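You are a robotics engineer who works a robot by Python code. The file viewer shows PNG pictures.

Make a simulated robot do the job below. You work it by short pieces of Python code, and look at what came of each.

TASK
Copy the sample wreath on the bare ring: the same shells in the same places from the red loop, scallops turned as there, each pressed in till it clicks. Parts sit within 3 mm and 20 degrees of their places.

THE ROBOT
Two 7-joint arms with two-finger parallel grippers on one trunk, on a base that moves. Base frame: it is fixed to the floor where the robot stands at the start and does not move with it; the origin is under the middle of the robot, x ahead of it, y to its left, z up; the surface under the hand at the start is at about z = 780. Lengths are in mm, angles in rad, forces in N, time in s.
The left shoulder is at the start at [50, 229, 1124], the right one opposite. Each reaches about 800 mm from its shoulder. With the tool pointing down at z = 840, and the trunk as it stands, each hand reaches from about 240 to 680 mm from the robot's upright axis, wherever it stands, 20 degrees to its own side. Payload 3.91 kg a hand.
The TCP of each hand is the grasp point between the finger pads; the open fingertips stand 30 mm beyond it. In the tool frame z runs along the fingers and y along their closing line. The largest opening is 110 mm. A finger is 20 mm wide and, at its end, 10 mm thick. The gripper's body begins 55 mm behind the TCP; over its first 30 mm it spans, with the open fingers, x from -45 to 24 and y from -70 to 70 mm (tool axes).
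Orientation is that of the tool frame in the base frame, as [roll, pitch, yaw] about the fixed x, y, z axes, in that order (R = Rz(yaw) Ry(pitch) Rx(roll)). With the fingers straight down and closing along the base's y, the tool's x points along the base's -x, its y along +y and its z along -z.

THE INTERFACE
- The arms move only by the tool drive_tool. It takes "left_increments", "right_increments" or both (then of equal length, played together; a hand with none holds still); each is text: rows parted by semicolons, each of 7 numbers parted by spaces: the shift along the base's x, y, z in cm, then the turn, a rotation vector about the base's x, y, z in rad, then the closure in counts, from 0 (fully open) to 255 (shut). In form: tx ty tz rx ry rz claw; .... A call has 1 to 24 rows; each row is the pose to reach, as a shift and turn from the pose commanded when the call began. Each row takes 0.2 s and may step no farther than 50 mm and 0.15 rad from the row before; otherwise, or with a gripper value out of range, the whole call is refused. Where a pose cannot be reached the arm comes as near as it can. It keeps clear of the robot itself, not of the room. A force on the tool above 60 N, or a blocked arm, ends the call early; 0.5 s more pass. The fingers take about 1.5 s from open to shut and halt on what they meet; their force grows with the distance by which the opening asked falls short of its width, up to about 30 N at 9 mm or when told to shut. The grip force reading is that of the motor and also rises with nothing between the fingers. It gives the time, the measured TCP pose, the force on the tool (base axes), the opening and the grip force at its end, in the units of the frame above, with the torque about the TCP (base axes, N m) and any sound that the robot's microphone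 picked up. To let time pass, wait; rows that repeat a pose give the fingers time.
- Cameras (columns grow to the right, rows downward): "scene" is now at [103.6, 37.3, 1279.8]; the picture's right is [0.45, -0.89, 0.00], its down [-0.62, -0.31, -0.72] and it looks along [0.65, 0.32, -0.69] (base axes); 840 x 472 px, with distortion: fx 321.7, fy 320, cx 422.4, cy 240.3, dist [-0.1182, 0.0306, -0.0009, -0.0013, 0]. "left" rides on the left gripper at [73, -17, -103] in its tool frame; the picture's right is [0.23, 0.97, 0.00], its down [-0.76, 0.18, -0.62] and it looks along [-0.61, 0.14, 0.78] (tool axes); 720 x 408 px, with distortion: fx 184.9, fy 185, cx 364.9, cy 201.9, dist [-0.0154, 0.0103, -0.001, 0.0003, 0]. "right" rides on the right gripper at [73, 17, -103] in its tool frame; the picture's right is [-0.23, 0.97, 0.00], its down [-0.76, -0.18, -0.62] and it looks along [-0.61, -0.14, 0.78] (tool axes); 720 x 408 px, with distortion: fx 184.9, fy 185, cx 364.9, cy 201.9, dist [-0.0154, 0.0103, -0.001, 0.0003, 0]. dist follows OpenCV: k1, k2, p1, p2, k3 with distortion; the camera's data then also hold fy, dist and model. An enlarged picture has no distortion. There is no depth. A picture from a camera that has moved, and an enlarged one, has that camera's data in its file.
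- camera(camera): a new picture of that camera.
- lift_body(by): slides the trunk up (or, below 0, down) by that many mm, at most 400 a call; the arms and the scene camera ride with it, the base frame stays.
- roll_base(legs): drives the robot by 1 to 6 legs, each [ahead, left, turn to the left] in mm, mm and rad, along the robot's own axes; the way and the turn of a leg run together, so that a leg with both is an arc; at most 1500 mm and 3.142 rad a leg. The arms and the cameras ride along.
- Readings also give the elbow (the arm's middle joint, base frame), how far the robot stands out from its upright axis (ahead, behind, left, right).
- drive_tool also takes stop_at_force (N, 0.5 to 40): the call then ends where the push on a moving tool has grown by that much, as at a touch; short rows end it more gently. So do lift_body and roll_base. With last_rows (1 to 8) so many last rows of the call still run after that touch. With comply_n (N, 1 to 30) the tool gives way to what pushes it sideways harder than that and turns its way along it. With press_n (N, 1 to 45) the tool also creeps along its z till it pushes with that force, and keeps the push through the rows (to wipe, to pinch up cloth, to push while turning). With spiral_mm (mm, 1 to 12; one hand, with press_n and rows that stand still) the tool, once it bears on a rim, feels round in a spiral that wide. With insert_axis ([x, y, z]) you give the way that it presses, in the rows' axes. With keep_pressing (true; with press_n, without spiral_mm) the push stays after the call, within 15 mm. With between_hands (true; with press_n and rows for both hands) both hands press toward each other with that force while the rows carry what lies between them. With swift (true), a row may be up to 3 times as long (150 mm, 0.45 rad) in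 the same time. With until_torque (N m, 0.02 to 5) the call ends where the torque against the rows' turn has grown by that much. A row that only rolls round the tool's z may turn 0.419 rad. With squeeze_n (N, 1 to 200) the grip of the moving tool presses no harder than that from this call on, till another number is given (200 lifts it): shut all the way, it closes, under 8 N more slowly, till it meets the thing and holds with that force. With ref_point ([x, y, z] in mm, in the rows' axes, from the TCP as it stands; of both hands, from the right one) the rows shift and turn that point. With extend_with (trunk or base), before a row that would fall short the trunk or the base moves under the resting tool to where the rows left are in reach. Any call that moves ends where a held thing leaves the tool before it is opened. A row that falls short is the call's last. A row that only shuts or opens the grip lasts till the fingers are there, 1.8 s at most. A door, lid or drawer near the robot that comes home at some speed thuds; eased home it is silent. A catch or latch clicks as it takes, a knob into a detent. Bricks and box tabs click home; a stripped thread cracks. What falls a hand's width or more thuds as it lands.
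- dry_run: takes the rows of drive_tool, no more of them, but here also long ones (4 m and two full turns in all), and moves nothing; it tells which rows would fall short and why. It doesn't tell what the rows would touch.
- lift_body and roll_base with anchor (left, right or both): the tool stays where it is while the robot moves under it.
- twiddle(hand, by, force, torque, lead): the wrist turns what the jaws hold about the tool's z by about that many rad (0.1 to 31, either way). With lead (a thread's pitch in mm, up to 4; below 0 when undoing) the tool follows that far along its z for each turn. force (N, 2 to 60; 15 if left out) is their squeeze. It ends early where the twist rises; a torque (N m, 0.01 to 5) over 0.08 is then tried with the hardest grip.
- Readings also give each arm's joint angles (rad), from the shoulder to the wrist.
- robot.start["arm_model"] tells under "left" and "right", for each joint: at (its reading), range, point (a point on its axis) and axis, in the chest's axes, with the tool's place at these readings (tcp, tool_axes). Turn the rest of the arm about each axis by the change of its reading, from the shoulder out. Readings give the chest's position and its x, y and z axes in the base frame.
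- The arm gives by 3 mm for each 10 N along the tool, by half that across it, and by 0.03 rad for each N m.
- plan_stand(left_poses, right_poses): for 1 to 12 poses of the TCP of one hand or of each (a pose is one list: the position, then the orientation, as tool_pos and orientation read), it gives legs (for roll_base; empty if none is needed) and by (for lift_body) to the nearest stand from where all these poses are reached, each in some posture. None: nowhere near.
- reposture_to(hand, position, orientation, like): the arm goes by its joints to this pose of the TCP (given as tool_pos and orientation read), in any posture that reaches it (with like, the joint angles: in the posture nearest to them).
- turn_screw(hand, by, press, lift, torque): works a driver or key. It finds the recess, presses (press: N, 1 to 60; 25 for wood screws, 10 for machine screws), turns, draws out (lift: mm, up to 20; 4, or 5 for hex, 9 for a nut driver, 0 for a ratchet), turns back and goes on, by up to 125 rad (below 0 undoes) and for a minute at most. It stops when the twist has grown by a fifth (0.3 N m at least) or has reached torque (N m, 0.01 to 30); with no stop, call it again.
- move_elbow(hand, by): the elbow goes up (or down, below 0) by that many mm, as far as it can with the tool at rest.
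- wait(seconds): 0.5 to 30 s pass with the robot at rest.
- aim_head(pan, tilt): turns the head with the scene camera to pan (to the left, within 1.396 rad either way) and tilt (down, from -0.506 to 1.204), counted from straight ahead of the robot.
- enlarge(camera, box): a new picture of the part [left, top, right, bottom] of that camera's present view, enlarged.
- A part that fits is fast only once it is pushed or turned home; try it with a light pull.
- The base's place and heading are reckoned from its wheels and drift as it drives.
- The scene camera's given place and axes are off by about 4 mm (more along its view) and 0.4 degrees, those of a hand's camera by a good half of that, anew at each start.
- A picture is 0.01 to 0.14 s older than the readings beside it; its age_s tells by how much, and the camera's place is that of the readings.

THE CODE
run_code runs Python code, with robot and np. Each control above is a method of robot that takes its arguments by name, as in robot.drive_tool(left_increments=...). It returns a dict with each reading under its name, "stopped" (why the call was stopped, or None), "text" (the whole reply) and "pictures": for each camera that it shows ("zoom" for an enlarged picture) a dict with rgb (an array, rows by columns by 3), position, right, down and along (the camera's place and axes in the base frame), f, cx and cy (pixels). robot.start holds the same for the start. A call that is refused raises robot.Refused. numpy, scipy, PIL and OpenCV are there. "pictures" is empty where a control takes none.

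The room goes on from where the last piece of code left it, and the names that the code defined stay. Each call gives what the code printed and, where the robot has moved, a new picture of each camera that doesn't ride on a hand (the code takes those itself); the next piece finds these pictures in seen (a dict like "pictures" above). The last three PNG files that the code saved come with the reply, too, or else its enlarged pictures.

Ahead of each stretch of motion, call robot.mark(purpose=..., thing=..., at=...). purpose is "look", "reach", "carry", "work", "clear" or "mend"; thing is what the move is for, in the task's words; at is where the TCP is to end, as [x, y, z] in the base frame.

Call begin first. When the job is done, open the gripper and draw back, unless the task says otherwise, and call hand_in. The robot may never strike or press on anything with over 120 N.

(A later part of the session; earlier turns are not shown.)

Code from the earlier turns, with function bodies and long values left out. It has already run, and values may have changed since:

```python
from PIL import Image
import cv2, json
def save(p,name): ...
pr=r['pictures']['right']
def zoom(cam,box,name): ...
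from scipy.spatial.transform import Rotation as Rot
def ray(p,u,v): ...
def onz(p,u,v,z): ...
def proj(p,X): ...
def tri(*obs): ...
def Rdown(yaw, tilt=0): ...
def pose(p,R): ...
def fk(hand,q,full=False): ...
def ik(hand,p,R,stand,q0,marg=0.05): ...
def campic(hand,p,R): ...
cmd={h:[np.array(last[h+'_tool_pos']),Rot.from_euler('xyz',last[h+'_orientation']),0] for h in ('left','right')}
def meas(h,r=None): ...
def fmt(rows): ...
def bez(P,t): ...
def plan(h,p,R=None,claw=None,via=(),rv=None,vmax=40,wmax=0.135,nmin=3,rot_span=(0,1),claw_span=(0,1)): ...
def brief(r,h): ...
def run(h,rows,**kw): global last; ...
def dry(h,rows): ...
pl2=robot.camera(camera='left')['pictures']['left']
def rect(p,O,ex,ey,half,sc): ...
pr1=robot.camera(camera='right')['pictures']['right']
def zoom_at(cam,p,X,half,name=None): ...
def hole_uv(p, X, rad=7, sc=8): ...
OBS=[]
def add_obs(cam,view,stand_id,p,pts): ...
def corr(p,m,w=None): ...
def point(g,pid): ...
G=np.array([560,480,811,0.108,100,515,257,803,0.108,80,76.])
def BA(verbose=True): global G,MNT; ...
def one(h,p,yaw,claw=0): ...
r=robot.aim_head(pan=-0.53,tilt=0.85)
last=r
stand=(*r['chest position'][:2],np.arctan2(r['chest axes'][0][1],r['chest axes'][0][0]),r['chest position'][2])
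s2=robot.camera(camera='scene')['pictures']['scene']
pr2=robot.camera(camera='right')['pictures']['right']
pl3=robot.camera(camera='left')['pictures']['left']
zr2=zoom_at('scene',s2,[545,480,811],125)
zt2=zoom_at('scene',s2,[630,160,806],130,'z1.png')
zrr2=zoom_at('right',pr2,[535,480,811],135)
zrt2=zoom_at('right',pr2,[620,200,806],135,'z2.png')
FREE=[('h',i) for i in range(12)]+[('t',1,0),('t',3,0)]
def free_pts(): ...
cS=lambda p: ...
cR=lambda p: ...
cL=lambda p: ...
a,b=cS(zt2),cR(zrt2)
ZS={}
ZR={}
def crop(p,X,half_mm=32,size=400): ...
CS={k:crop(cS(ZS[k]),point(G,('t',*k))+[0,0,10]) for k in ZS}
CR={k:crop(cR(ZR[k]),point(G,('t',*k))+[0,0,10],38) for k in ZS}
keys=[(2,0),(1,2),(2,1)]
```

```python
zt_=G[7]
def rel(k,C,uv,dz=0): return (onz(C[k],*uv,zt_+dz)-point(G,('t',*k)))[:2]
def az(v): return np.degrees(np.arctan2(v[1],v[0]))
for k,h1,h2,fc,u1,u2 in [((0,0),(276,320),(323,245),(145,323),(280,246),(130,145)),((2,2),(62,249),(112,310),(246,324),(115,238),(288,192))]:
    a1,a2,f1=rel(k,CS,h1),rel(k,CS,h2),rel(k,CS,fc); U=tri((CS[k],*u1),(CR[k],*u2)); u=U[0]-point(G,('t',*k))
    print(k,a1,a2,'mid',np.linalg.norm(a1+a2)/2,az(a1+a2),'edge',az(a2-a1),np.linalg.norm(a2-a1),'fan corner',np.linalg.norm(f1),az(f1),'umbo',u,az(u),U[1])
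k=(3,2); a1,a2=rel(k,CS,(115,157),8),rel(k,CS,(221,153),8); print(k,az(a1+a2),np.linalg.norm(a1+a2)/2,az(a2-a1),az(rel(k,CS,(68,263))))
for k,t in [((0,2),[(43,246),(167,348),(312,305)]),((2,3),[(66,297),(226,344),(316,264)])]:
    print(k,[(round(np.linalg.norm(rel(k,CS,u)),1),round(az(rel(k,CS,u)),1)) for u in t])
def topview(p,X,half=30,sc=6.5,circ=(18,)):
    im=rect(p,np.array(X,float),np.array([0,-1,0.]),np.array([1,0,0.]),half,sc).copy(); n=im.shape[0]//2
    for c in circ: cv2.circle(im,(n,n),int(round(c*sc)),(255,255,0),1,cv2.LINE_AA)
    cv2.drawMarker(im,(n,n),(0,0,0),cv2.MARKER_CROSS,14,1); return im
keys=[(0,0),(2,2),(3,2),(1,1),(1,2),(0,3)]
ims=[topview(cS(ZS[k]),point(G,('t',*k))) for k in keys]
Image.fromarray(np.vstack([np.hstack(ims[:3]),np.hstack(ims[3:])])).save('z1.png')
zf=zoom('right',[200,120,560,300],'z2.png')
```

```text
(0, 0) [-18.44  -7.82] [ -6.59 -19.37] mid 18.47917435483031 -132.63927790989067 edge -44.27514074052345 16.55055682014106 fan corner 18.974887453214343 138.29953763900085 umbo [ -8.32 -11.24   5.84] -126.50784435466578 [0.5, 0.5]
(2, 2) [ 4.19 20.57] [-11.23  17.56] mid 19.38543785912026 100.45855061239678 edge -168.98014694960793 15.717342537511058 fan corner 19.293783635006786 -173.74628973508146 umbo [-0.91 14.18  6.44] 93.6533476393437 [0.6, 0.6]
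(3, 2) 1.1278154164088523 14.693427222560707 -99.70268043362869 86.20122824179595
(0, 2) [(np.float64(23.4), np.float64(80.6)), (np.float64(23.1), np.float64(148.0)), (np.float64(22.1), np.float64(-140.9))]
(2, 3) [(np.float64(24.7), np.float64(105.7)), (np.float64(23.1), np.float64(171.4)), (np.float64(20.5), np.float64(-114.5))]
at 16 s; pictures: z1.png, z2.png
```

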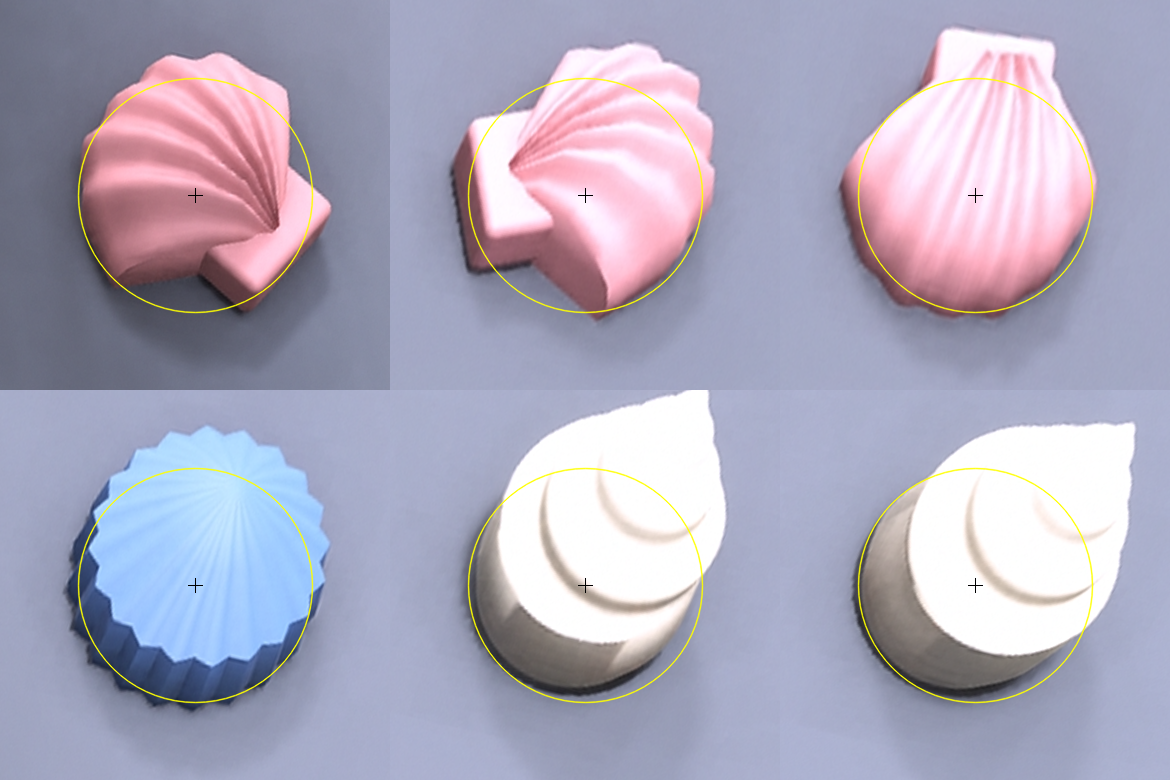

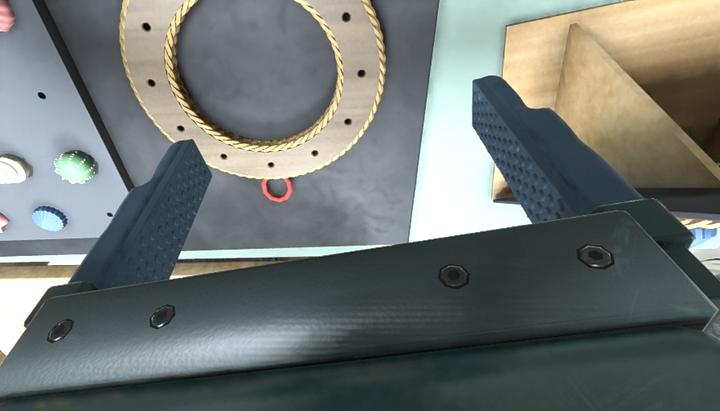

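```python
D=np.radians
YAW=[np.arctan2(*(-cmd['right'][1].as_matrix()[:2,0])[::-1])]
def cnt(w): return 255*(1-w/110)
def rplan(p,yaw,w=None,via=(),**kw):
    # yaw in rad, unwrapped; also levels the tool
    dy=yaw-YAW[0]; R0=cmd['right'][1]; rv=(Rdown(yaw)*R0.inv()).as_rotvec()
    if abs(dy)>2.5 and rv[2]*dy<0: n=np.linalg.norm(rv); rv=rv/n*(n-2*np.pi)
    return plan('right',p,claw=None if w is None else cnt(w),via=via,rv=rv,**kw)
def rgo(p,yaw,w=None,via=(),opts={},**kw):
    rows=rplan(p,yaw,w,via,**kw); r=run('right',rows,**opts); YAW[0]=yaw; return r
NV=[3]
def look(extra=(),maxd=260):
    p=robot.camera(camera='right')['pictures']['right']; v='r%d'%NV[0]; NV[0]+=1; out=[]
    for k in FREE:
        X=point(G,k); u,vv=proj(p,X)[0]
        if np.linalg.norm((X-p['position'])[:2])<maxd and (X-p['position'])@p['along']>60 and 40<u<680 and 12<vv<250:
            zz=zoom_at('right',p,X,60); h=hole_uv(cR(zz),X)
            if h and 5.6<h[1]<7.6 and np.linalg.norm(h[2]-X)<5:
                OBS.append(dict(cam='right',view=v,st=2,p={a:b for a,b in zz.items() if a!='rgb'},pid=k,uv=h[0])); out.append((k[1:],(h[2]-X)[:2].round(1).tolist()))
    print(v,out); return p
T=point(G,('t',1,1)); hov=np.r_[T[:2],882]
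robot.mark(purpose='reach',thing='blue limpet shell',at=[*map(float,T[:2]),837])
rgo(hov,D(-30),58,via=[hov+[-10,30,110]])
p=look(); save(p,'z1.png'); BA()
zz=zoom_at('right',p,T,70,'z2.png')
Image.fromarray(topview(cR(zz),point(G,('t',1,1)),sc=10,circ=(19.5,))).save('z3.png')
```

```text
right t 18.9 pos [601.4, 189.2, 880.3] ori [-3.141, -0.001, 2.618] F [-0.3, 0.1, -0.3] M [0.0, 0.03, 0.01] w 56.6 gf 0.0 q [1.403, 1.201, -1.532, 1.944, -1.669, 1.484, -1.581] chest z 1120.3
  > right joints allow a turn about the tool's z of: [4.538, -1.396]
  > stops so far: 1
r3 [((1, 0), [0.8, 2.5]), ((3, 0), [1.9, 2.8])]
G [561.778 479.601 811.058   0.108  99.81  515.462 258.76  807.036   0.108  79.773  76.   ] 
sd [1.324 0.96  1.933 0.002 0.284 1.178 0.966 1.94  0.002 0.262 2.   ]
{'scene': array([-0.52, -2.57, -1.83,  1.01,  0.75, -6.07]), 'left': array([-1.36,  0.72,  1.23, -0.91,  0.68, -0.47]), 'right': array([-0.34, -0.74,  1.37, -3.74,  1.34, -1.81])} {0: array([-0.04, -2.8 ,  0.17]), 1: array([-1.38, -0.16,  1.55])} rms 0.0691984350611488
{'r0': array([-0.02,  0.05, -0.39, -1.58, -0.22,  0.08]), 'r1': array([ 0.14,  0.14,  0.16,  1.02, -1.28,  0.18]), 'r2': array([-0.19,  0.12,  0.31,  1.03,  0.81,  0.65]), 'r3': array([-0.21, -0.32, -0.17, -0.56,  0.56, -0.34])}
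at 19 s; pictures: scene, z1.png, z2.png, z3.png
```

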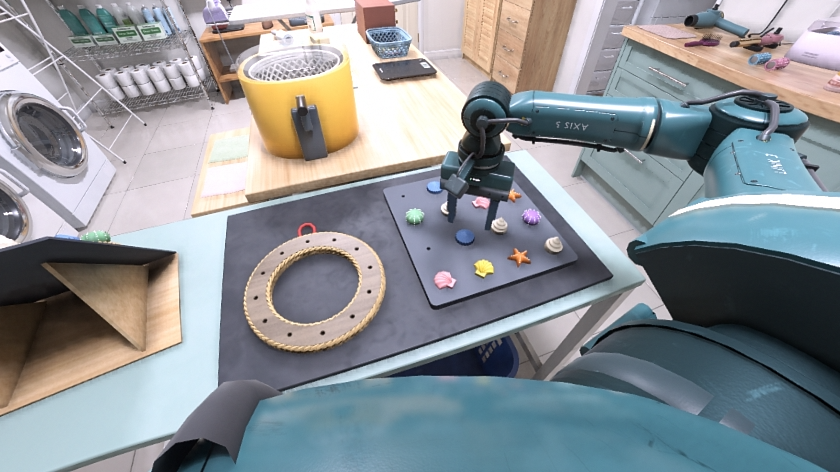

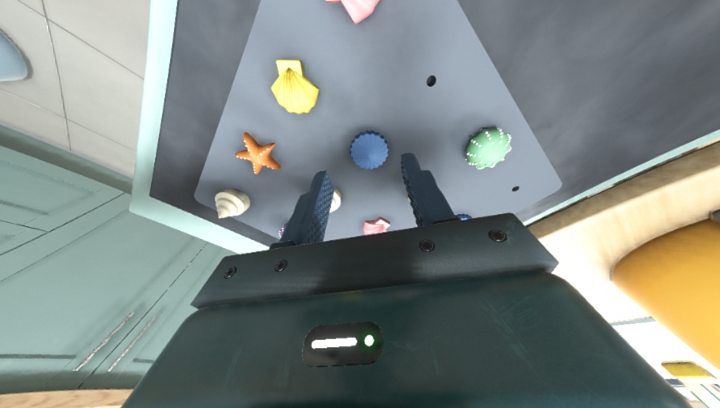

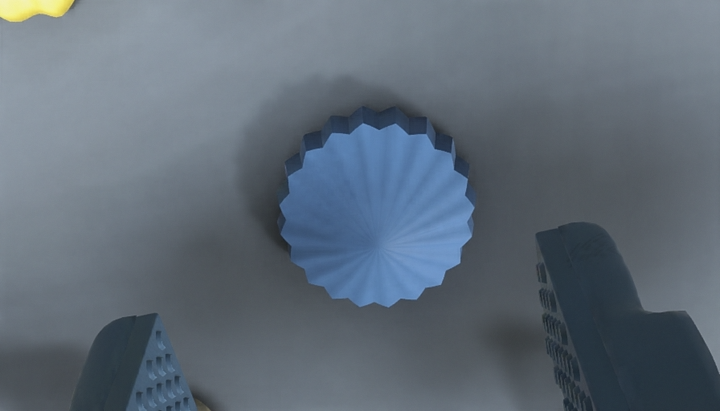

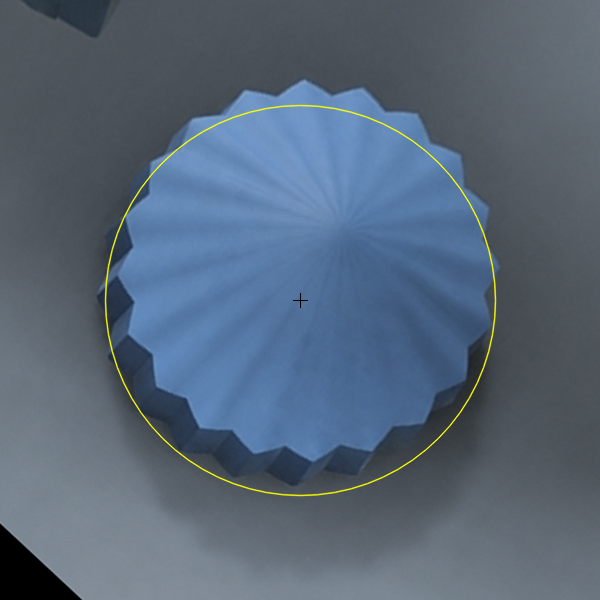

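```python
P,R=meas('right'); c=cR(zz)
print('cam in tool',R.inv().apply(zz['position']-P),R.inv().apply(c['position']-P))
for q in (zz,c):
    for uv in [(157,313),(536,234),(537.5,280),(192,392)]:
        print(R.inv().apply(onz(q,*uv,P[2]-30)-P))
zfs=zoom_at('scene',seen['scene'],P-[0,0,45],60,'z1.png')
for sg in (1,-1):
    for x in (10,-10): print(proj(cS(zfs),P+R.apply([x,sg*28.3,30])))
zf1=zoom('right',[290,150,360,200],'z2.png'); zf2=zoom('right',[380,140,450,190],'z3.png')
```

```text
cam in tool [  72.97   17.34 -104.04] [  72.77   16.94 -102.5 ]
[  8.5  -29.84  30.03]
[ 8.2  30.34 29.99]
[ 0.56 29.72 29.98]
[ -7.   -29.37  30.01]
[  8.32 -29.77  30.03]
[ 8.19 29.84 29.99]
[ 0.6  29.25 29.98]
[ -7.06 -29.29  30.01]
[[315.71 222.47]]
[[332.18 172.33]]
[[525.67 267.01]]
[[537.93 215.02]]
at 19 s; pictures: z1.png, z2.png, z3.png
```

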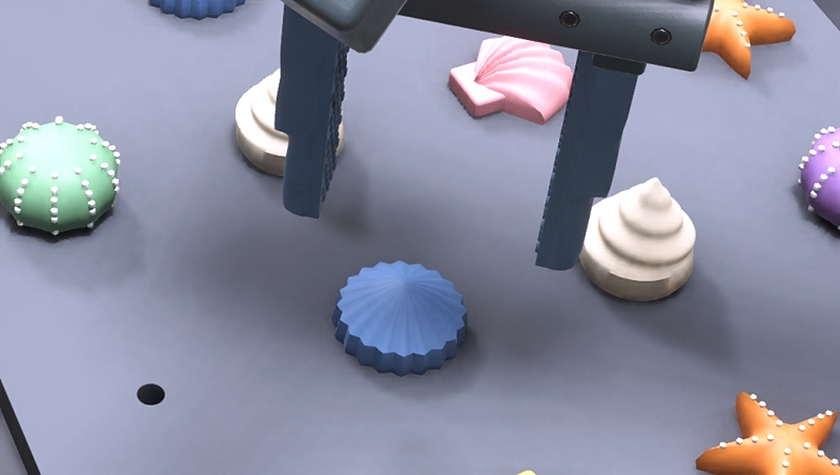

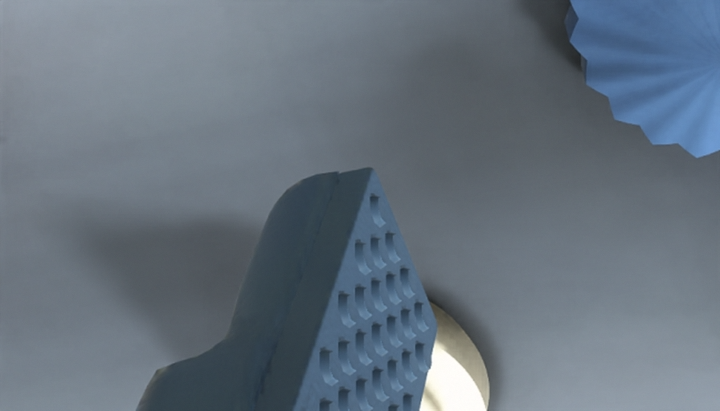

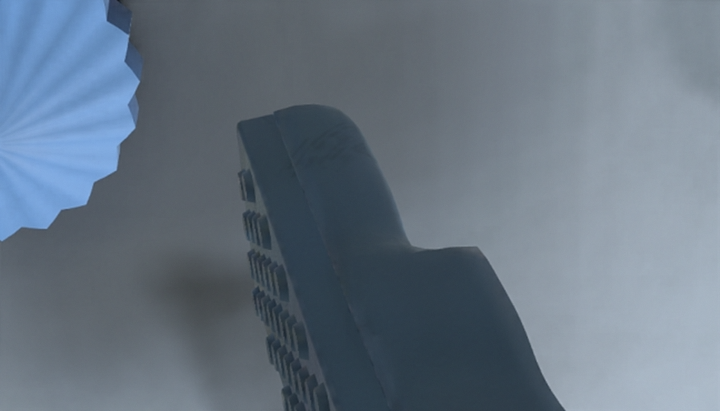

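```python
T=point(G,('t',1,1))+[0.7,0.7,0]; P,R=meas('right'); dxy=(T[:2]-(P[:2]+cmd['right'][0][:2])/2)/10; c=cmd['right'][2]; z0=cmd['right'][0][2]
zs_=[872,860,848,843,841,840,839,838,837,836,835,834]
rows=[[*(dxy*min(1,(i+1)/2)),(zq-z0)/10,0,0,0,c] for i,zq in enumerate(zs_)]
r=run('right',rows,stop_at_force=2.5); print(T)
```

```text
right t 22.7 pos [602.6, 191.5, 837.2] ori [-3.141, -0.001, 2.618] F [0.0, 0.0, 0.4] M [0.01, -0.02, -0.02] w 56.9 gf 0.0 q [1.328, 1.164, -1.59, 1.897, -1.74, 1.372, -1.578] chest z 1124.0
  > right joints allow a turn about the tool's z of: [4.538, -1.396]
  > stops so far: 1
  > stopped in row 12 (right hand): the force on the tool changed by as much as was asked; the commanded pose now lies on the row's line, as far along as the tool got
[603.68 192.52 807.04]
at 23 s; pictures: scene
```

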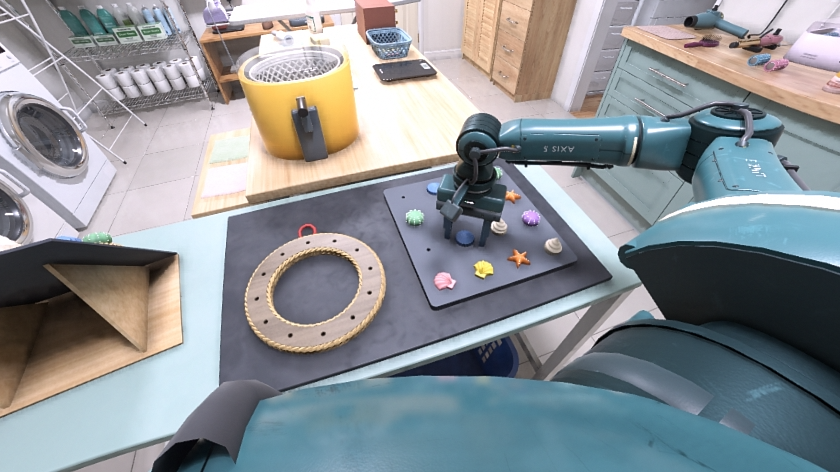

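```python
def toolview(dz=30,half=34,sc=9,circ=(19.5,),name=None,off=(0,0)):
    # picture rectified in the tool frame: right = tool +y, up = tool -x
    P,R=meas('right'); zz=robot.enlarge(camera='right',box=[295,135,435,225])['pictures']['zoom']
    im=rect(cR(zz),P+R.apply([*off,dz]),R.apply([0,-1,0]),R.apply([-1,0,0]),half,sc).copy(); n=im.shape[0]//2
    for c in circ: cv2.circle(im,(n,n),int(round(c*sc)),(255,255,0),1,cv2.LINE_AA)
    cv2.drawMarker(im,(n,n),(0,0,0),cv2.MARKER_CROSS,14,1)
    if name: Image.fromarray(im).save(name)
    return zz
p=look(); BA(); zz=toolview(name='z1.png'); save(zz,'z2.png')
```

```text
r4 [((1, 0), [-1.0, -0.3]), ((3, 0), [-1.2, -0.3])]
G [561.499 479.673 811.048   0.108  99.801 515.108 258.851 807.012   0.108  79.762  76.   ] 
sd [1.213 0.918 1.802 0.002 0.243 1.059 0.883 1.797 0.002 0.234 2.   ]
{'scene': array([-0.67, -2.43, -1.94,  0.93,  0.93, -5.84]), 'left': array([-1.24,  0.69,  1.23, -0.88,  0.56, -0.25]), 'right': array([-0.17, -0.79,  1.3 , -3.57,  1.11, -1.6 ])} {0: array([ 0.17, -2.89,  0.26]), 1: array([-1.24, -0.17,  1.66])} rms 0.06999778279020988
{'r0': array([-0.05,  0.01, -0.41, -1.64, -0.24,  0.17]), 'r1': array([ 0.13,  0.12,  0.13,  1.  , -1.25,  0.2 ]), 'r2': array([-0.25,  0.1 ,  0.29,  1.03,  0.9 ,  0.55]), 'r3': array([-0.44, -0.38, -0.23, -0.68,  0.92, -0.34]), 'r4': array([ 0.36,  0.09,  0.12,  0.12, -0.43, -0.09])}
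at 23 s; pictures: z1.png, z2.png
```

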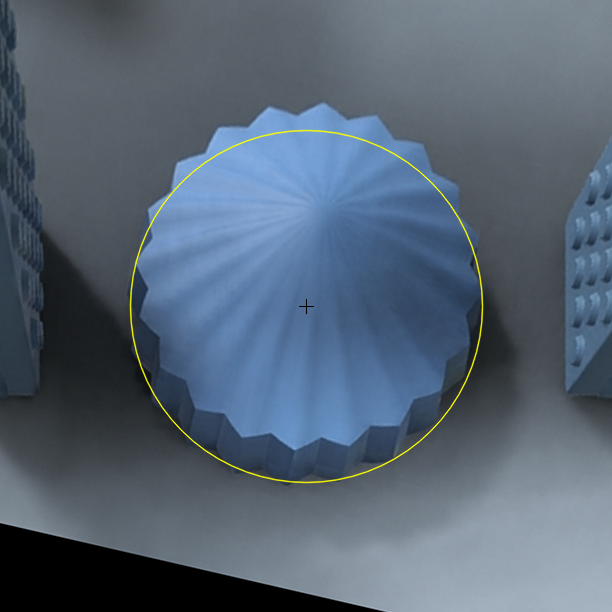

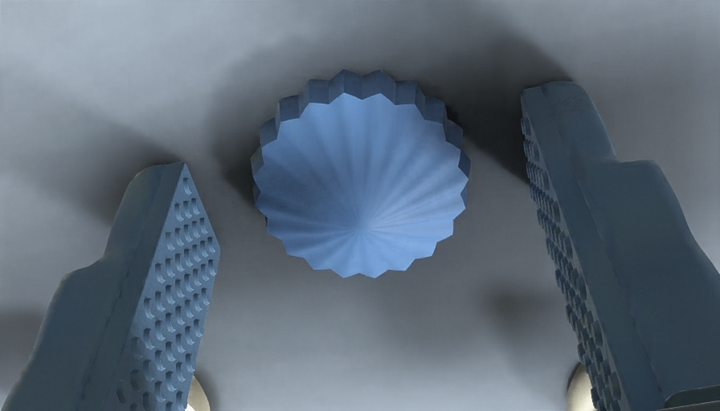

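```python
r=run('right',[[0,0,0.12,0,0,0,cnt(52)],[0,0,0.12,0,0,0,255]])
zz=toolview(dz=31.2,name='z1.png')
```

```text
right t 23.4 pos [602.1, 192.4, 837.7] ori [-3.141, -0.001, 2.618] F [0.3, -0.2, -0.2] M [0.03, 0.0, -0.03] w 34.5 gf 29.7 q [1.33, 1.166, -1.59, 1.899, -1.738, 1.375, -1.578] chest z 1124.0
  > right joints allow a turn about the tool's z of: [4.538, -1.396]
  > stops so far: 1
at 23 s; pictures: scene, z1.png
```

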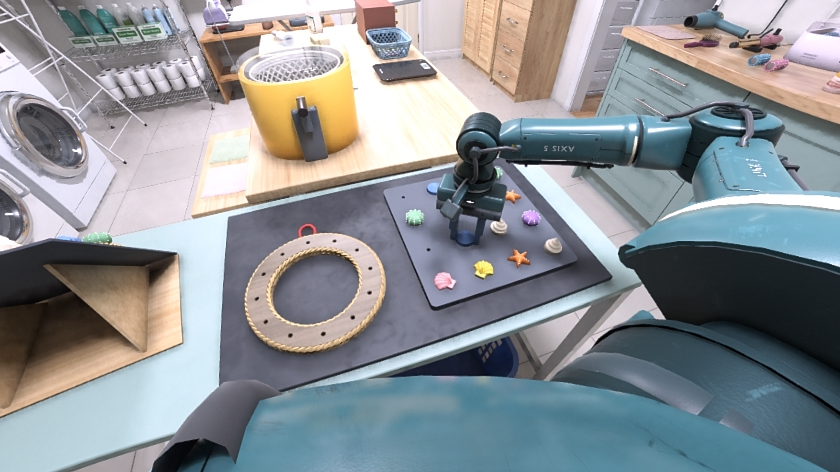

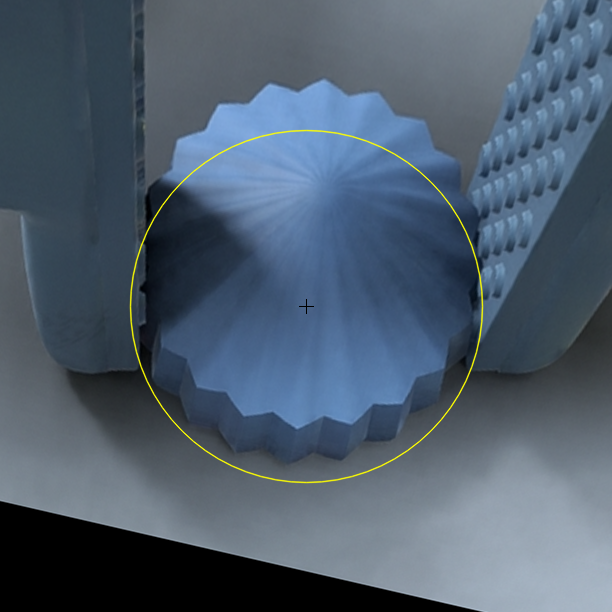

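```python
axs=[]
for pp,ori in [(pr,robot.start['right_orientation']),(pr1,[3.141,-0.001,-3.05]),(pr2,[3.141,0,-2.852]),(p,[-3.141,-0.001,2.618]),(zz,last['right_orientation'])]:
    axs.append(Rot.from_euler('xyz',ori).inv()*Rot.from_matrix(np.stack([pp['right'],pp['down'],pp['along']],1)))
RC=Rot.concatenate(axs).mean(); print([(a*RC.inv()).as_rotvec()*1000 for a in axs]); RC=RC.as_matrix()
MR=MNT['right'].copy()
def tcam(z_):
    q=dict(z_); q.update(position=np.array([73,17,-103.]),right=RC[:,0],down=RC[:,1],along=RC[:,2]); return corr(q,MR)
def wcam(z_):
    q=tcam(z_); Pm,R=meas('right'); P=cmd['right'][0].copy(); P[2]=(P[2]+Pm[2]+z_['position'][2]-103)/3
    q.update(position=P+R.apply(q['position']),right=R.apply(q['right']),down=R.apply(q['down']),along=R.apply(q['along'])); return q
def toolview(dz=31,half=34,sc=9,circ=(19.5,),name=None):
    zz=robot.enlarge(camera='right',box=[295,135,435,225])['pictures']['zoom']
    im=rect(tcam(zz),np.array([0,0,dz]),np.array([0,-1.,0]),np.array([-1.,0,0]),half,sc).copy(); n=im.shape[0]//2
    for c in circ: cv2.circle(im,(n,n),int(round(c*sc)),(255,255,0),1,cv2.LINE_AA)
    cv2.drawMarker(im,(n,n),(0,0,0),cv2.MARKER_CROSS,14,1)
    if name: Image.fromarray(im).save(name)
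    return im
im0=toolview()
def carry(i,yaw,zh=893,top=935):
    Hh=point(G,('h',i)); p0=cmd['right'][0]; tgt=np.r_[Hh[:2],zh]
    return rgo(tgt,yaw,via=[np.r_[p0[:2],890],np.r_[p0[:2],top-10],np.r_[p0[:2],top],np.r_[tgt[:2],top+5]],rot_span=(0.1,1),wmax=0.148)
robot.mark(purpose='carry',thing='blue limpet shell',at=[*map(float,point(G,('h',10))[:2]),843])
r=carry(10,D(-30))
im1=toolview(); Image.fromarray(np.hstack([im0,im1])).save('z1.png')
p=look(); BA(); save(p,'z2.png'); zz=zoom_at('right',p,point(G,('h',10)),70,'z3.png')
```

```text
[array([-0.18,  0.68,  1.95]), array([ 1.55,  0.57, -0.1 ]), array([ 1.99, -1.7 ,  0.58]), array([-1.01,  0.62, -0.78]), array([-2.36, -0.18, -1.66])]
right t 26.7 pos [602.5, 571.2, 892.4] ori [-3.141, -0.001, 2.618] F [-0.1, -0.1, 0.1] M [0.01, 0.0, -0.02] w 34.4 gf 30.0 q [1.466, 0.0, -1.539, 1.063, -1.677, 1.546, -1.269] chest z 1124.1
  > right joints allow a turn about the tool's z of: [4.189, -1.745]
  > stops so far: 1
r5 [((0,), [-0.2, 0.7]), ((2,), [-0.1, 0.6]), ((3,), [-0.0, 0.5]), ((4,), [-0.2, 0.5]), ((5,), [-0.4, 0.6]), ((6,), [-0.4, 0.7]), ((7,), [-0.4, 0.8]), ((8,), [-0.5, 0.7]), ((9,), [-0.4, 0.8]), ((10,), [-0.1, 0.9])]
G [561.913 480.178 810.5     0.108  99.924 515.611 259.05  806.432   0.109  79.872  76.   ] 
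sd [0.82  0.757 1.496 0.001 0.148 0.79  0.771 1.498 0.002 0.162 2.   ]
{'scene': array([-0.78, -2.51, -1.9 ,  0.94,  0.58, -6.21]), 'left': array([-0.81,  0.86,  1.43, -0.94,  0.9 , -0.55]), 'right': array([ 0.22, -0.7 ,  1.74, -3.52,  1.44, -1.91])} {0: array([ 0.19, -2.42,  0.07]), 1: array([-1.15, -0.22,  1.45])} rms 0.07080844025117049
{'r0': array([-0.07, -0.01, -0.36, -1.56, -0.26,  0.2 ]), 'r1': array([ 0.1 ,  0.1 ,  0.25,  0.89, -1.35,  0.21]), 'r2': array([-0.34,  0.16,  0.42,  0.97,  0.89,  0.75]), 'r3': array([-0.43, -0.3 , -0.24, -0.55,  0.95, -0.22]), 'r4': array([ 0.36,  0.18,  0.09,  0.22, -0.33,  0.03]), 'r5': array([ 0.13, -0.27, -0.26, -0.07, -0.09, -0.37])}
at 27 s; pictures: scene, z1.png, z2.png, z3.png
```

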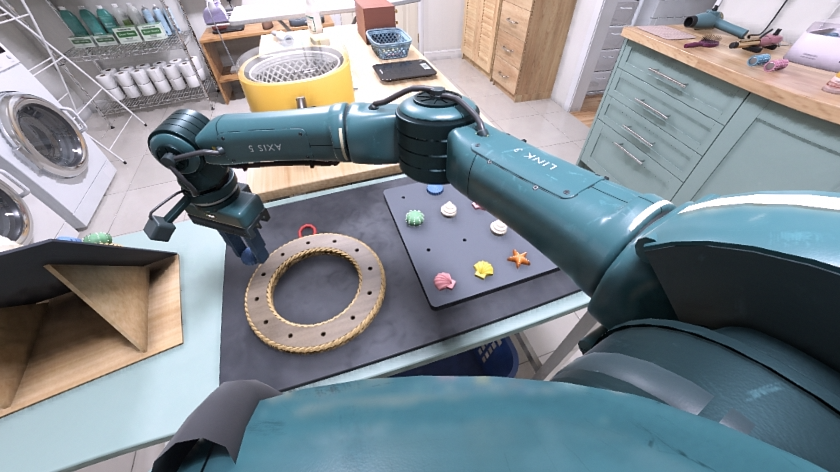

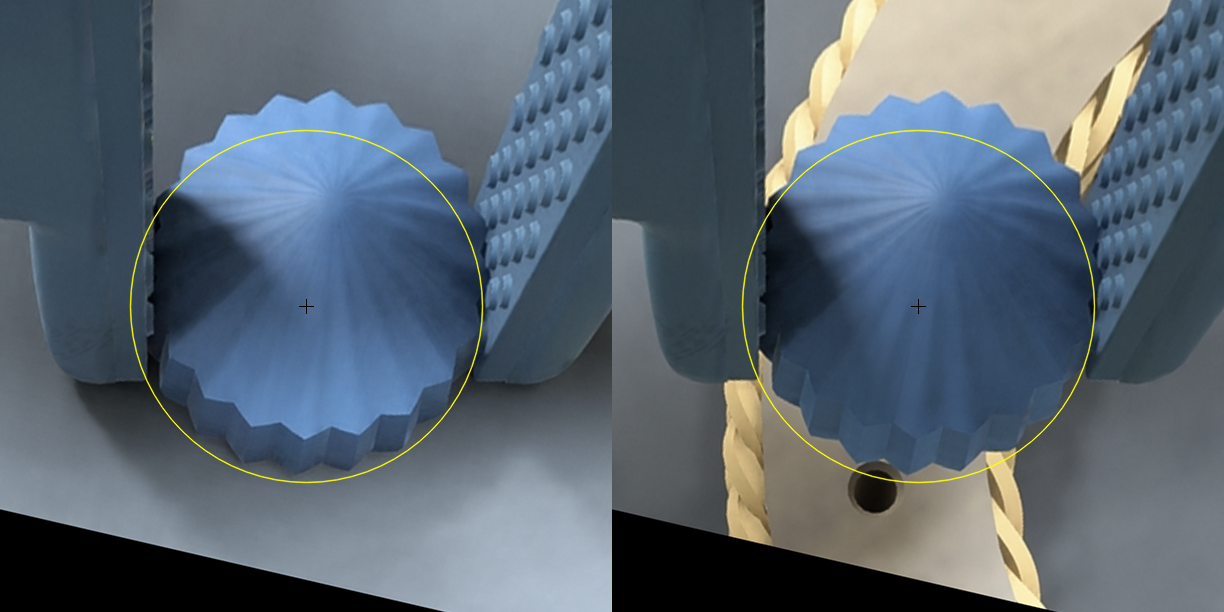

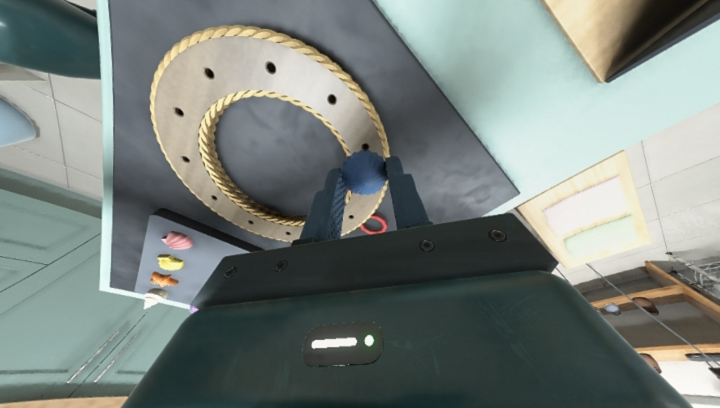

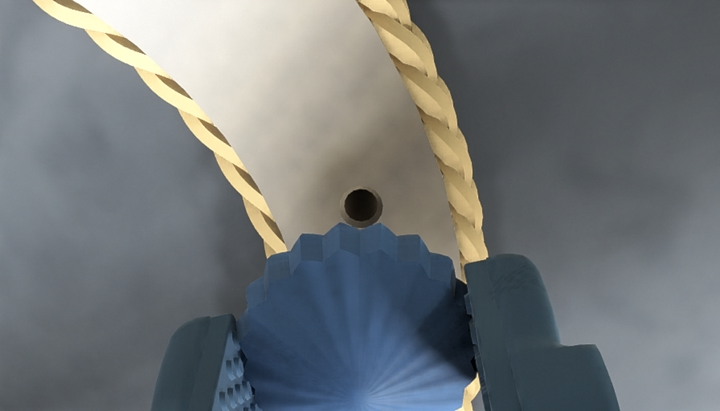

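```python
ZH=810.8
def holepos(i,p=None):
    p=p or robot.camera(camera='right')['pictures']['right']; X=point(G,('h',i)); X[2]=ZH
    h=hole_uv(wcam(zoom_at('right',p,X,60)),X,rad=6); return h
for i in (10,9,8,0):
    h=holepos(i,p); print(i,h,point(G,('h',i)))
print(cmd['right'][0],meas('right')[0],(cmd['right'][1]*meas('right')[1].inv()).as_rotvec())
zq=zoom_at('scene',seen['scene'],meas('right')[0]-[0,0,45],50,'z1.png')
```

```text
10 (array([361.21, 202.4 ]), np.float64(6.51419117787286), array([601.48, 571.39, 810.8 ])) [602.21 571.62 810.5 ]
9 (array([361.13, 195.73]), np.float64(6.894029654767758), array([550.17, 579.3 , 810.8 ])) [551.09 579.51 810.5 ]
8 (array([354.85, 191.88]), np.float64(6.907003271448163), array([501.77, 560.53, 810.8 ])) [502.87 560.8  810.5 ]
0 (array([361.1 , 208.62]), np.float64(6.535534243830982), array([660.55, 490.28, 810.8 ])) [661.25 491.   810.5 ]
[601.81 570.97 893.  ] [602.5 571.2 892.4] [ 0. -0. -0.]
at 27 s; pictures: z1.png
```

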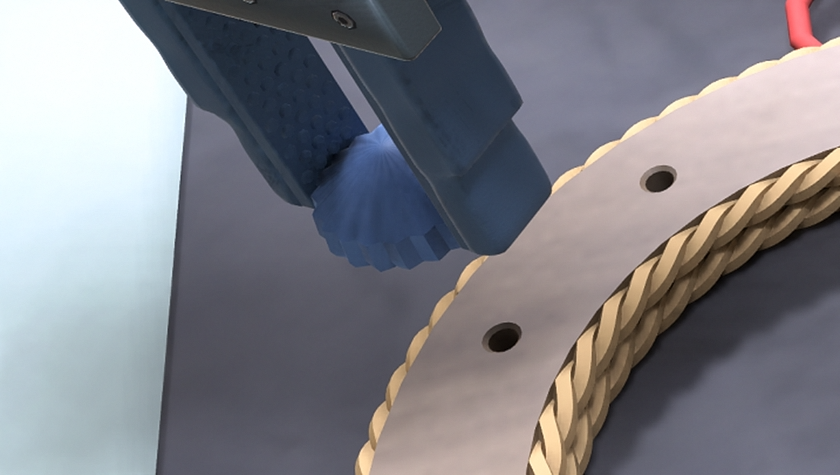

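```python
def down_rows(xy,zs_,nxy=2):
    p0,R0,c=cmd['right']; d=(np.array(xy)-p0[:2])/10
    return [[*(d*min(1,(i+1)/nxy)),(zq-p0[2])/10,0,0,0,c] for i,zq in enumerate(zs_)]
X=holepos(10,p)[2]; tgt=X-meas('right')[1].apply([-0.9,-0.7,0]); print(tgt)
r=run('right',down_rows(tgt[:2],[883,872,865]+list(np.arange(862,841,-2.))),stop_at_force=4)
im1=toolview(); Image.fromarray(np.hstack([im0,im1])).save('z1.png')
```

```text
[601.05 572.45 810.8 ]
right t 29.9 pos [601.7, 573.0, 852.3] ori [-3.141, 0.001, 2.618] F [-0.1, -0.6, -0.4] M [-0.06, -0.05, -0.04] w 34.4 gf 29.6 q [1.403, -0.017, -1.578, 1.023, -1.712, 1.48, -1.283] chest z 1124.0
  > right joints allow a turn about the tool's z of: [4.363, -1.571]
  > stops so far: 1
  > stopped in row 11 (right hand): the force on the tool changed by as much as was asked; the commanded pose now lies on the row's line, as far along as the tool got
at 30 s; pictures: scene, z1.png
```

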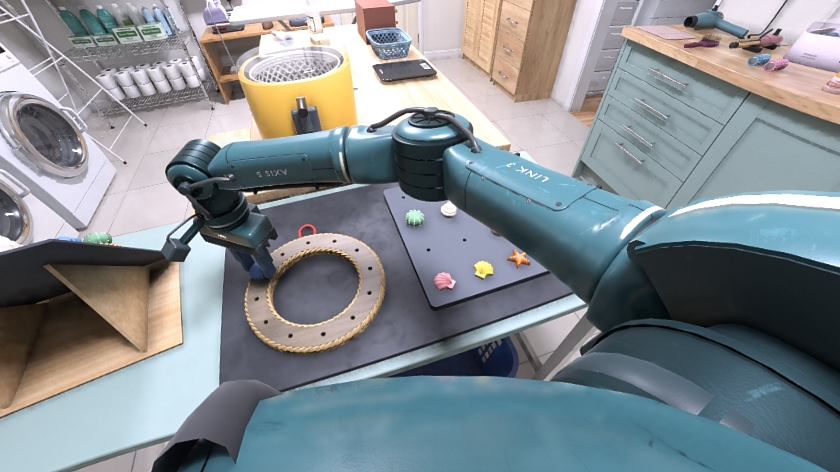

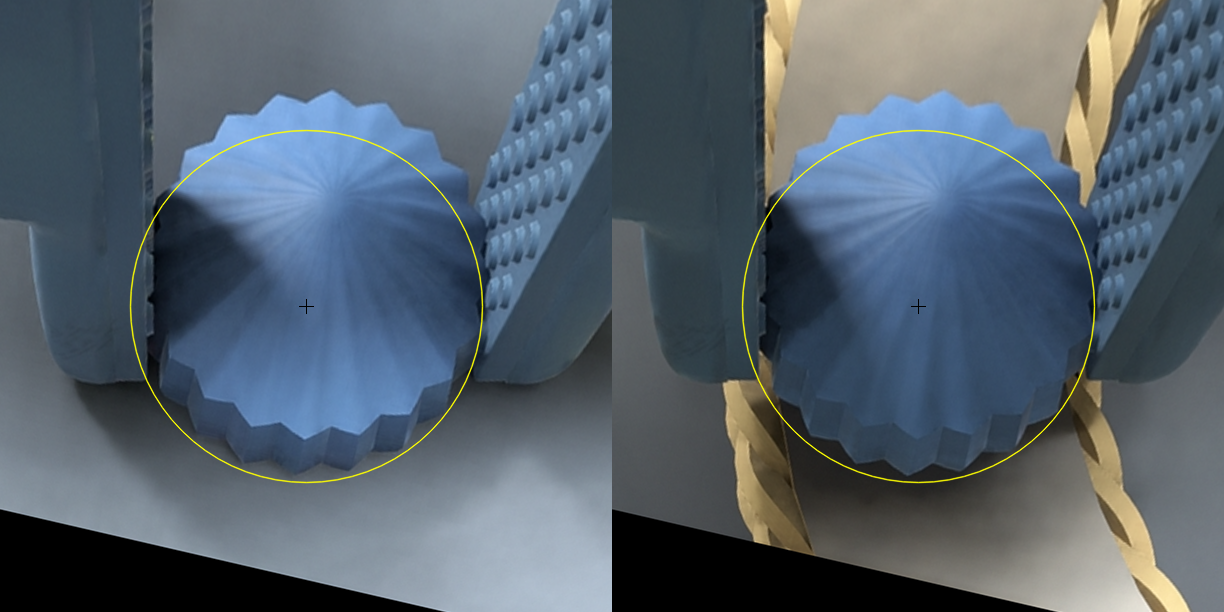

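```python
def ringoff(skip=(),maxd=120,verbose=True):
    p=robot.camera(camera='right')['pictures']['right']; out=[]
    for k in FREE:
        if k[0]!='h' or k[1] in skip: continue
        X=point(G,k); u,v=proj(p,X)[0]
        if np.linalg.norm((X-cmd['right'][0])[:2])>maxd or not(40<u<680 and 15<v<240): continue
        h=holepos(k[1],p)
        if h and 5.8<h[1]<7.4 and np.linalg.norm((h[2]-X)[:2])<4: out.append((k[1],(h[2]-X)[:2]))
    if verbose: print('ring offsets',out)
    return np.median([o[1] for o in out],axis=0) if out else None
o=ringoff((10,),180); print('peg-hole',(cmd['right'][0]+meas('right')[1].apply([-0.9,-0.7,0]))[:2]-point(G,('h',10))[:2]-o)
zq=zoom_at('scene',seen['scene'],meas('right')[0]-[0,0,35],50,'z1.png')
```

```text
ring offsets [(6, array([-0.82,  0.23])), (7, array([-0.7 ,  0.47])), (8, array([-0.64,  0.53])), (9, array([-0.5 ,  0.55])), (11, array([-0.43,  0.45]))]
peg-hole [ 0.56 -0.14]
at 30 s; pictures: z1.png
```

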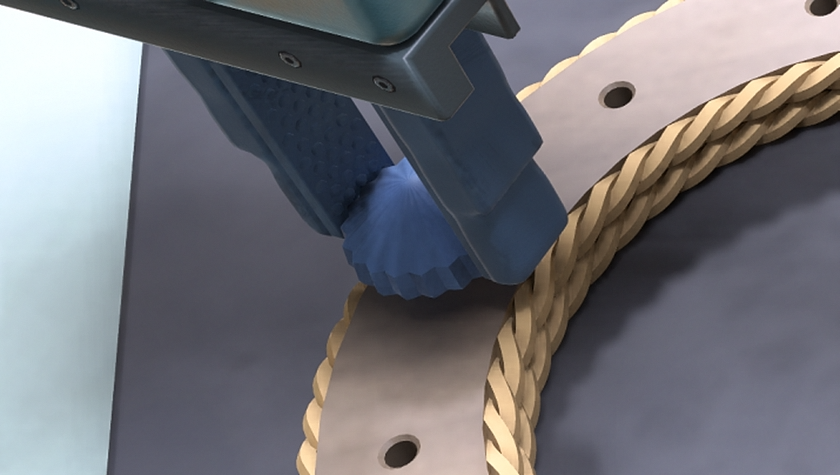

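```python
robot.mark(purpose='work',thing='blue limpet shell',at=[601.4,573,843])
r=run('right',down_rows(cmd['right'][0][:2]+[-0.4,0.1],np.arange(851,835,-1.5)),stop_at_force=20)
im1=toolview(); Image.fromarray(np.hstack([im0,im1])).save('z1.png')
zq=zoom_at('scene',seen['scene'],meas('right')[0]-[0,0,30],50,'z2.png')
```

```text
right t 32.3 pos [601.4, 571.6, 843.2] ori [3.142, 0.001, 2.62] F [0.6, -5.3, 12.3] M [-0.11, 0.05, -0.01] w 34.4 gf 30.2 q [1.388, -0.024, -1.587, 1.005, -1.721, 1.464, -1.29] chest z 1124.5
  > right joints allow a turn about the tool's z of: [4.363, -1.571]
  > heard: snap
  > stops so far: 1
at 32 s; pictures: scene, z1.png, z2.png
```

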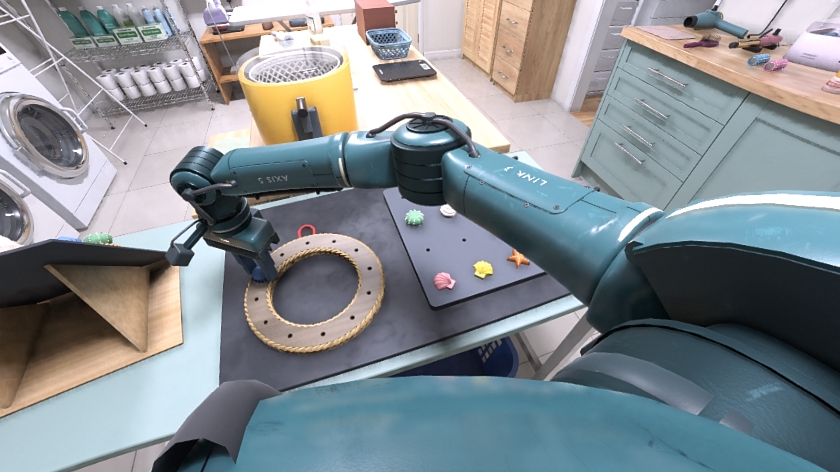

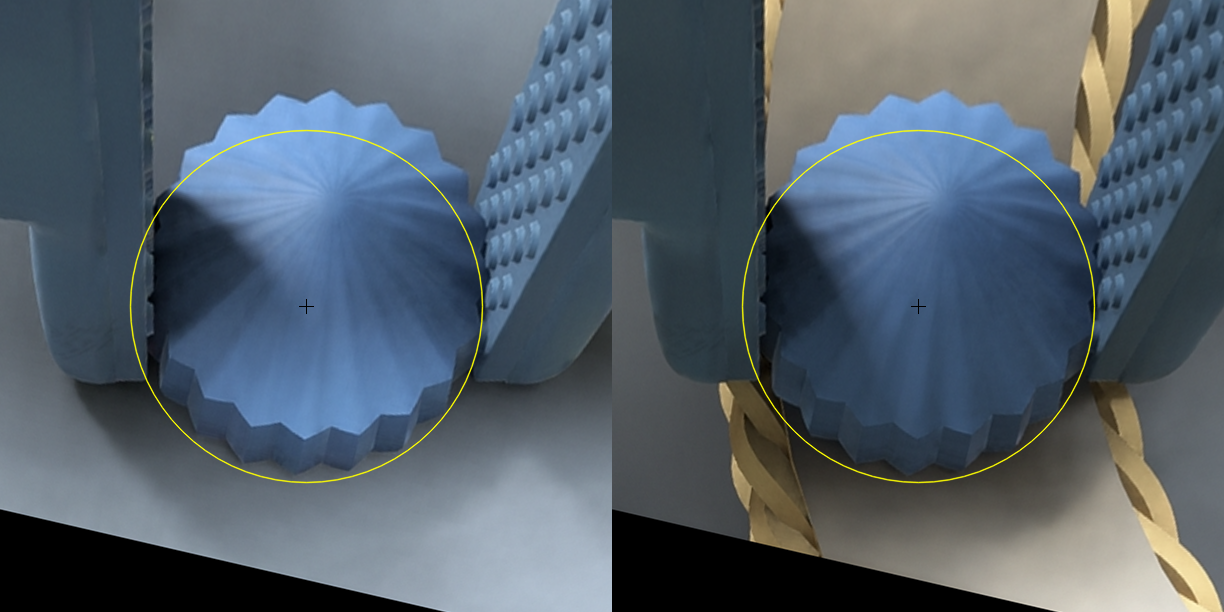

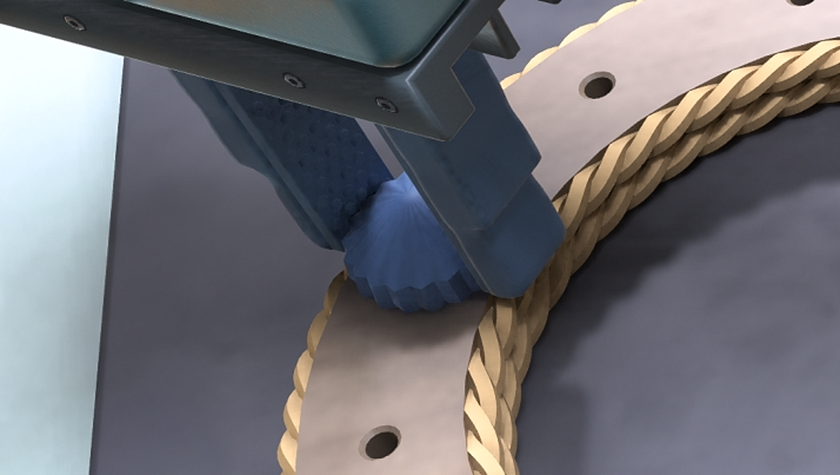

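```python
FREE.remove(('h',10)); FREE.append(('t',1,1))
r=run('right',down_rows(cmd['right'][0][:2]+[0,-0.4],[840,843.5,845.2,845.2,845.2]))
o=ringoff((),180)
zq2=zoom_at('scene',seen['scene'],np.array([601.4,571.6,813.2]),50,'z2.png')
```

```text
right t 33.4 pos [600.8, 573.8, 845.2] ori [3.137, -0.002, 2.62] F [-0.7, -0.6, -2.9] M [0.13, -0.1, 0.03] w 34.4 gf 30.4 q [1.391, -0.019, -1.585, 1.018, -1.719, 1.463, -1.285] chest z 1123.9
  > left_mean force: [0.08, -0.16, 0.11]
  > right_mean force: [-0.56, -0.4, -2.21]
  > right joints allow a turn about the tool's z of: [4.363, -1.571]
  > stops so far: 1
ring offsets [(6, array([-1.73, -1.29])), (7, array([-2.02, -0.79])), (8, array([-1.9 , -0.23])), (9, array([-1.12,  0.22])), (11, array([0.31, 0.19]))]
at 33 s; pictures: scene, z2.png
```

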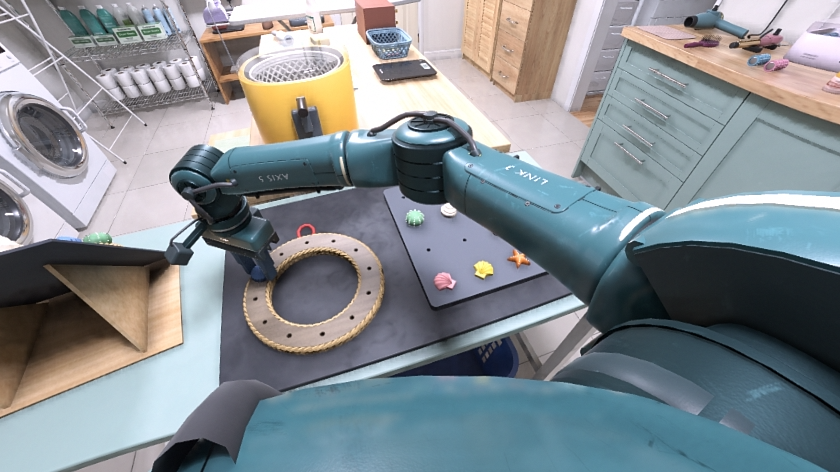

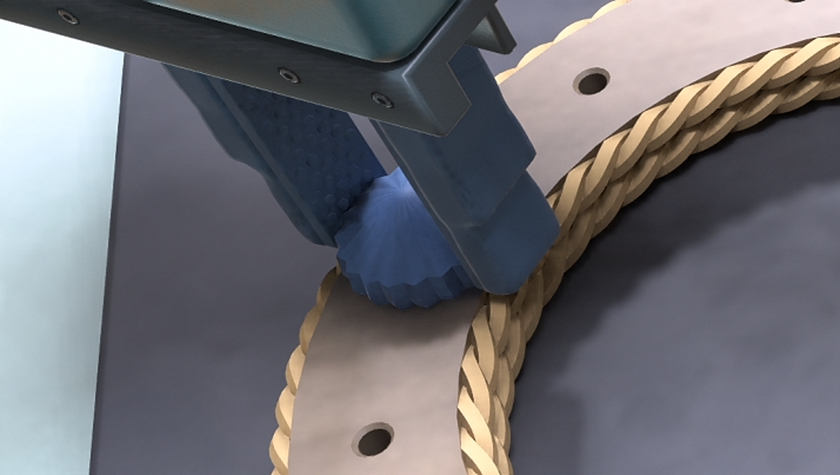

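```python
def release(w=48,dz=-1.5,up=40,thing='shell'):
    p0=cmd['right'][0]; robot.mark(purpose='clear',thing=thing,at=[float(p0[0]),float(p0[1]),float(p0[2]+up)])
    rows=[[0,0,dz/10,0,0,0,255],[0,0,dz/10,0,0,0,cnt(w)]]+[[0,0,up*a/10,0,0,0,cnt(w)] for a in (0.12,0.55,1)]
    return run('right',rows)
def reach(k,yaw,thing,w=58,zh=885,top=925):
    T=point(G,('t',*k)); p0=cmd['right'][0]; hov=np.r_[T[:2],zh]
    robot.mark(purpose='reach',thing=thing,at=[float(T[0]),float(T[1]),838.0])
    return rgo(hov,yaw,w,via=[np.r_[p0[:2]*.9+hov[:2]*.1,top],np.r_[p0[:2]*.1+hov[:2]*.9,top]],wmax=0.148)
ZT=806.7
def trayoff(p,maxd=200):
    out=[]
    for k in FREE:
        if k[0]!='t': continue
        X=point(G,k); X[2]=ZT; u,v=proj(p,X)[0]
        if np.linalg.norm((X-cmd['right'][0])[:2])>maxd or (X-p['position'])@p['along']<60 or not(40<u<680 and 15<v<240): continue
        h=hole_uv(wcam(zoom_at('right',p,X,60)),X)
        if h and 6.3<h[1]<7.8 and np.linalg.norm(h[2]-X)<5: out.append((k[1:],(h[2]-X)[:2]))
    print('tray offsets',out); return np.median([o[1] for o in out],axis=0) if out else np.zeros(2)
def traylook(k,circ=(18.7,),name='z1.png',ang=None):
    p=robot.camera(camera='right')['pictures']['right']; o=trayoff(p); T=point(G,('t',*k)); T[2]=ZT; T[:2]+=o
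    im=topview(wcam(zoom_at('right',p,T,65)),T,sc=10,circ=circ)
    for a in (ang or []): cv2.line(im,(300,300),(int(300-260*np.sin(D(a))),int(300-260*np.cos(D(a)))),(0,255,255),1,cv2.LINE_AA)
    Image.fromarray(im).save(name); print('T',T,'cmd',cmd['right'][0],'meas',meas('right')[0],'camz',p['position'][2]-103); return T
release(thing='blue limpet shell')
reach((0,0),D(-43.5),'pink scallop')
T=traylook((0,0),ang=[46.5,226.5])
zq=zoom_at('scene',s2,[550,480,811],130,'z2.png')
```

```text
right t 35.1 pos [601.2, 572.6, 886.4] ori [-3.139, 0.001, 2.619] F [-0.3, 0.3, -0.1] M [0.02, 0.03, -0.04] w 48.2 gf 0.0 q [1.457, -0.007, -1.552, 1.054, -1.679, 1.534, -1.267] chest z 1124.0
  > right joints allow a turn about the tool's z of: [4.363, -1.745]
  > stops so far: 1
right t 37.5 pos [515.0, 259.5, 885.0] ori [3.14, -0.001, 2.388] F [-0.2, -0.3, -0.8] M [-0.02, 0.0, -0.02] w 58.0 gf 0.1 q [1.374, 1.098, -1.532, 2.238, -1.728, 1.513, -0.955] chest z 1124.0
  > right joints allow a turn about the tool's z of: [3.84, -1.92]
  > stops so far: 1
tray offsets [((1, 1), array([0.49, 0.56]))]
T [516.1  259.61 806.7 ] cmd [515.61 259.05 885.  ] meas [515.  259.5 885. ] camz 884.2
at 38 s; pictures: scene, z1.png, z2.png
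```

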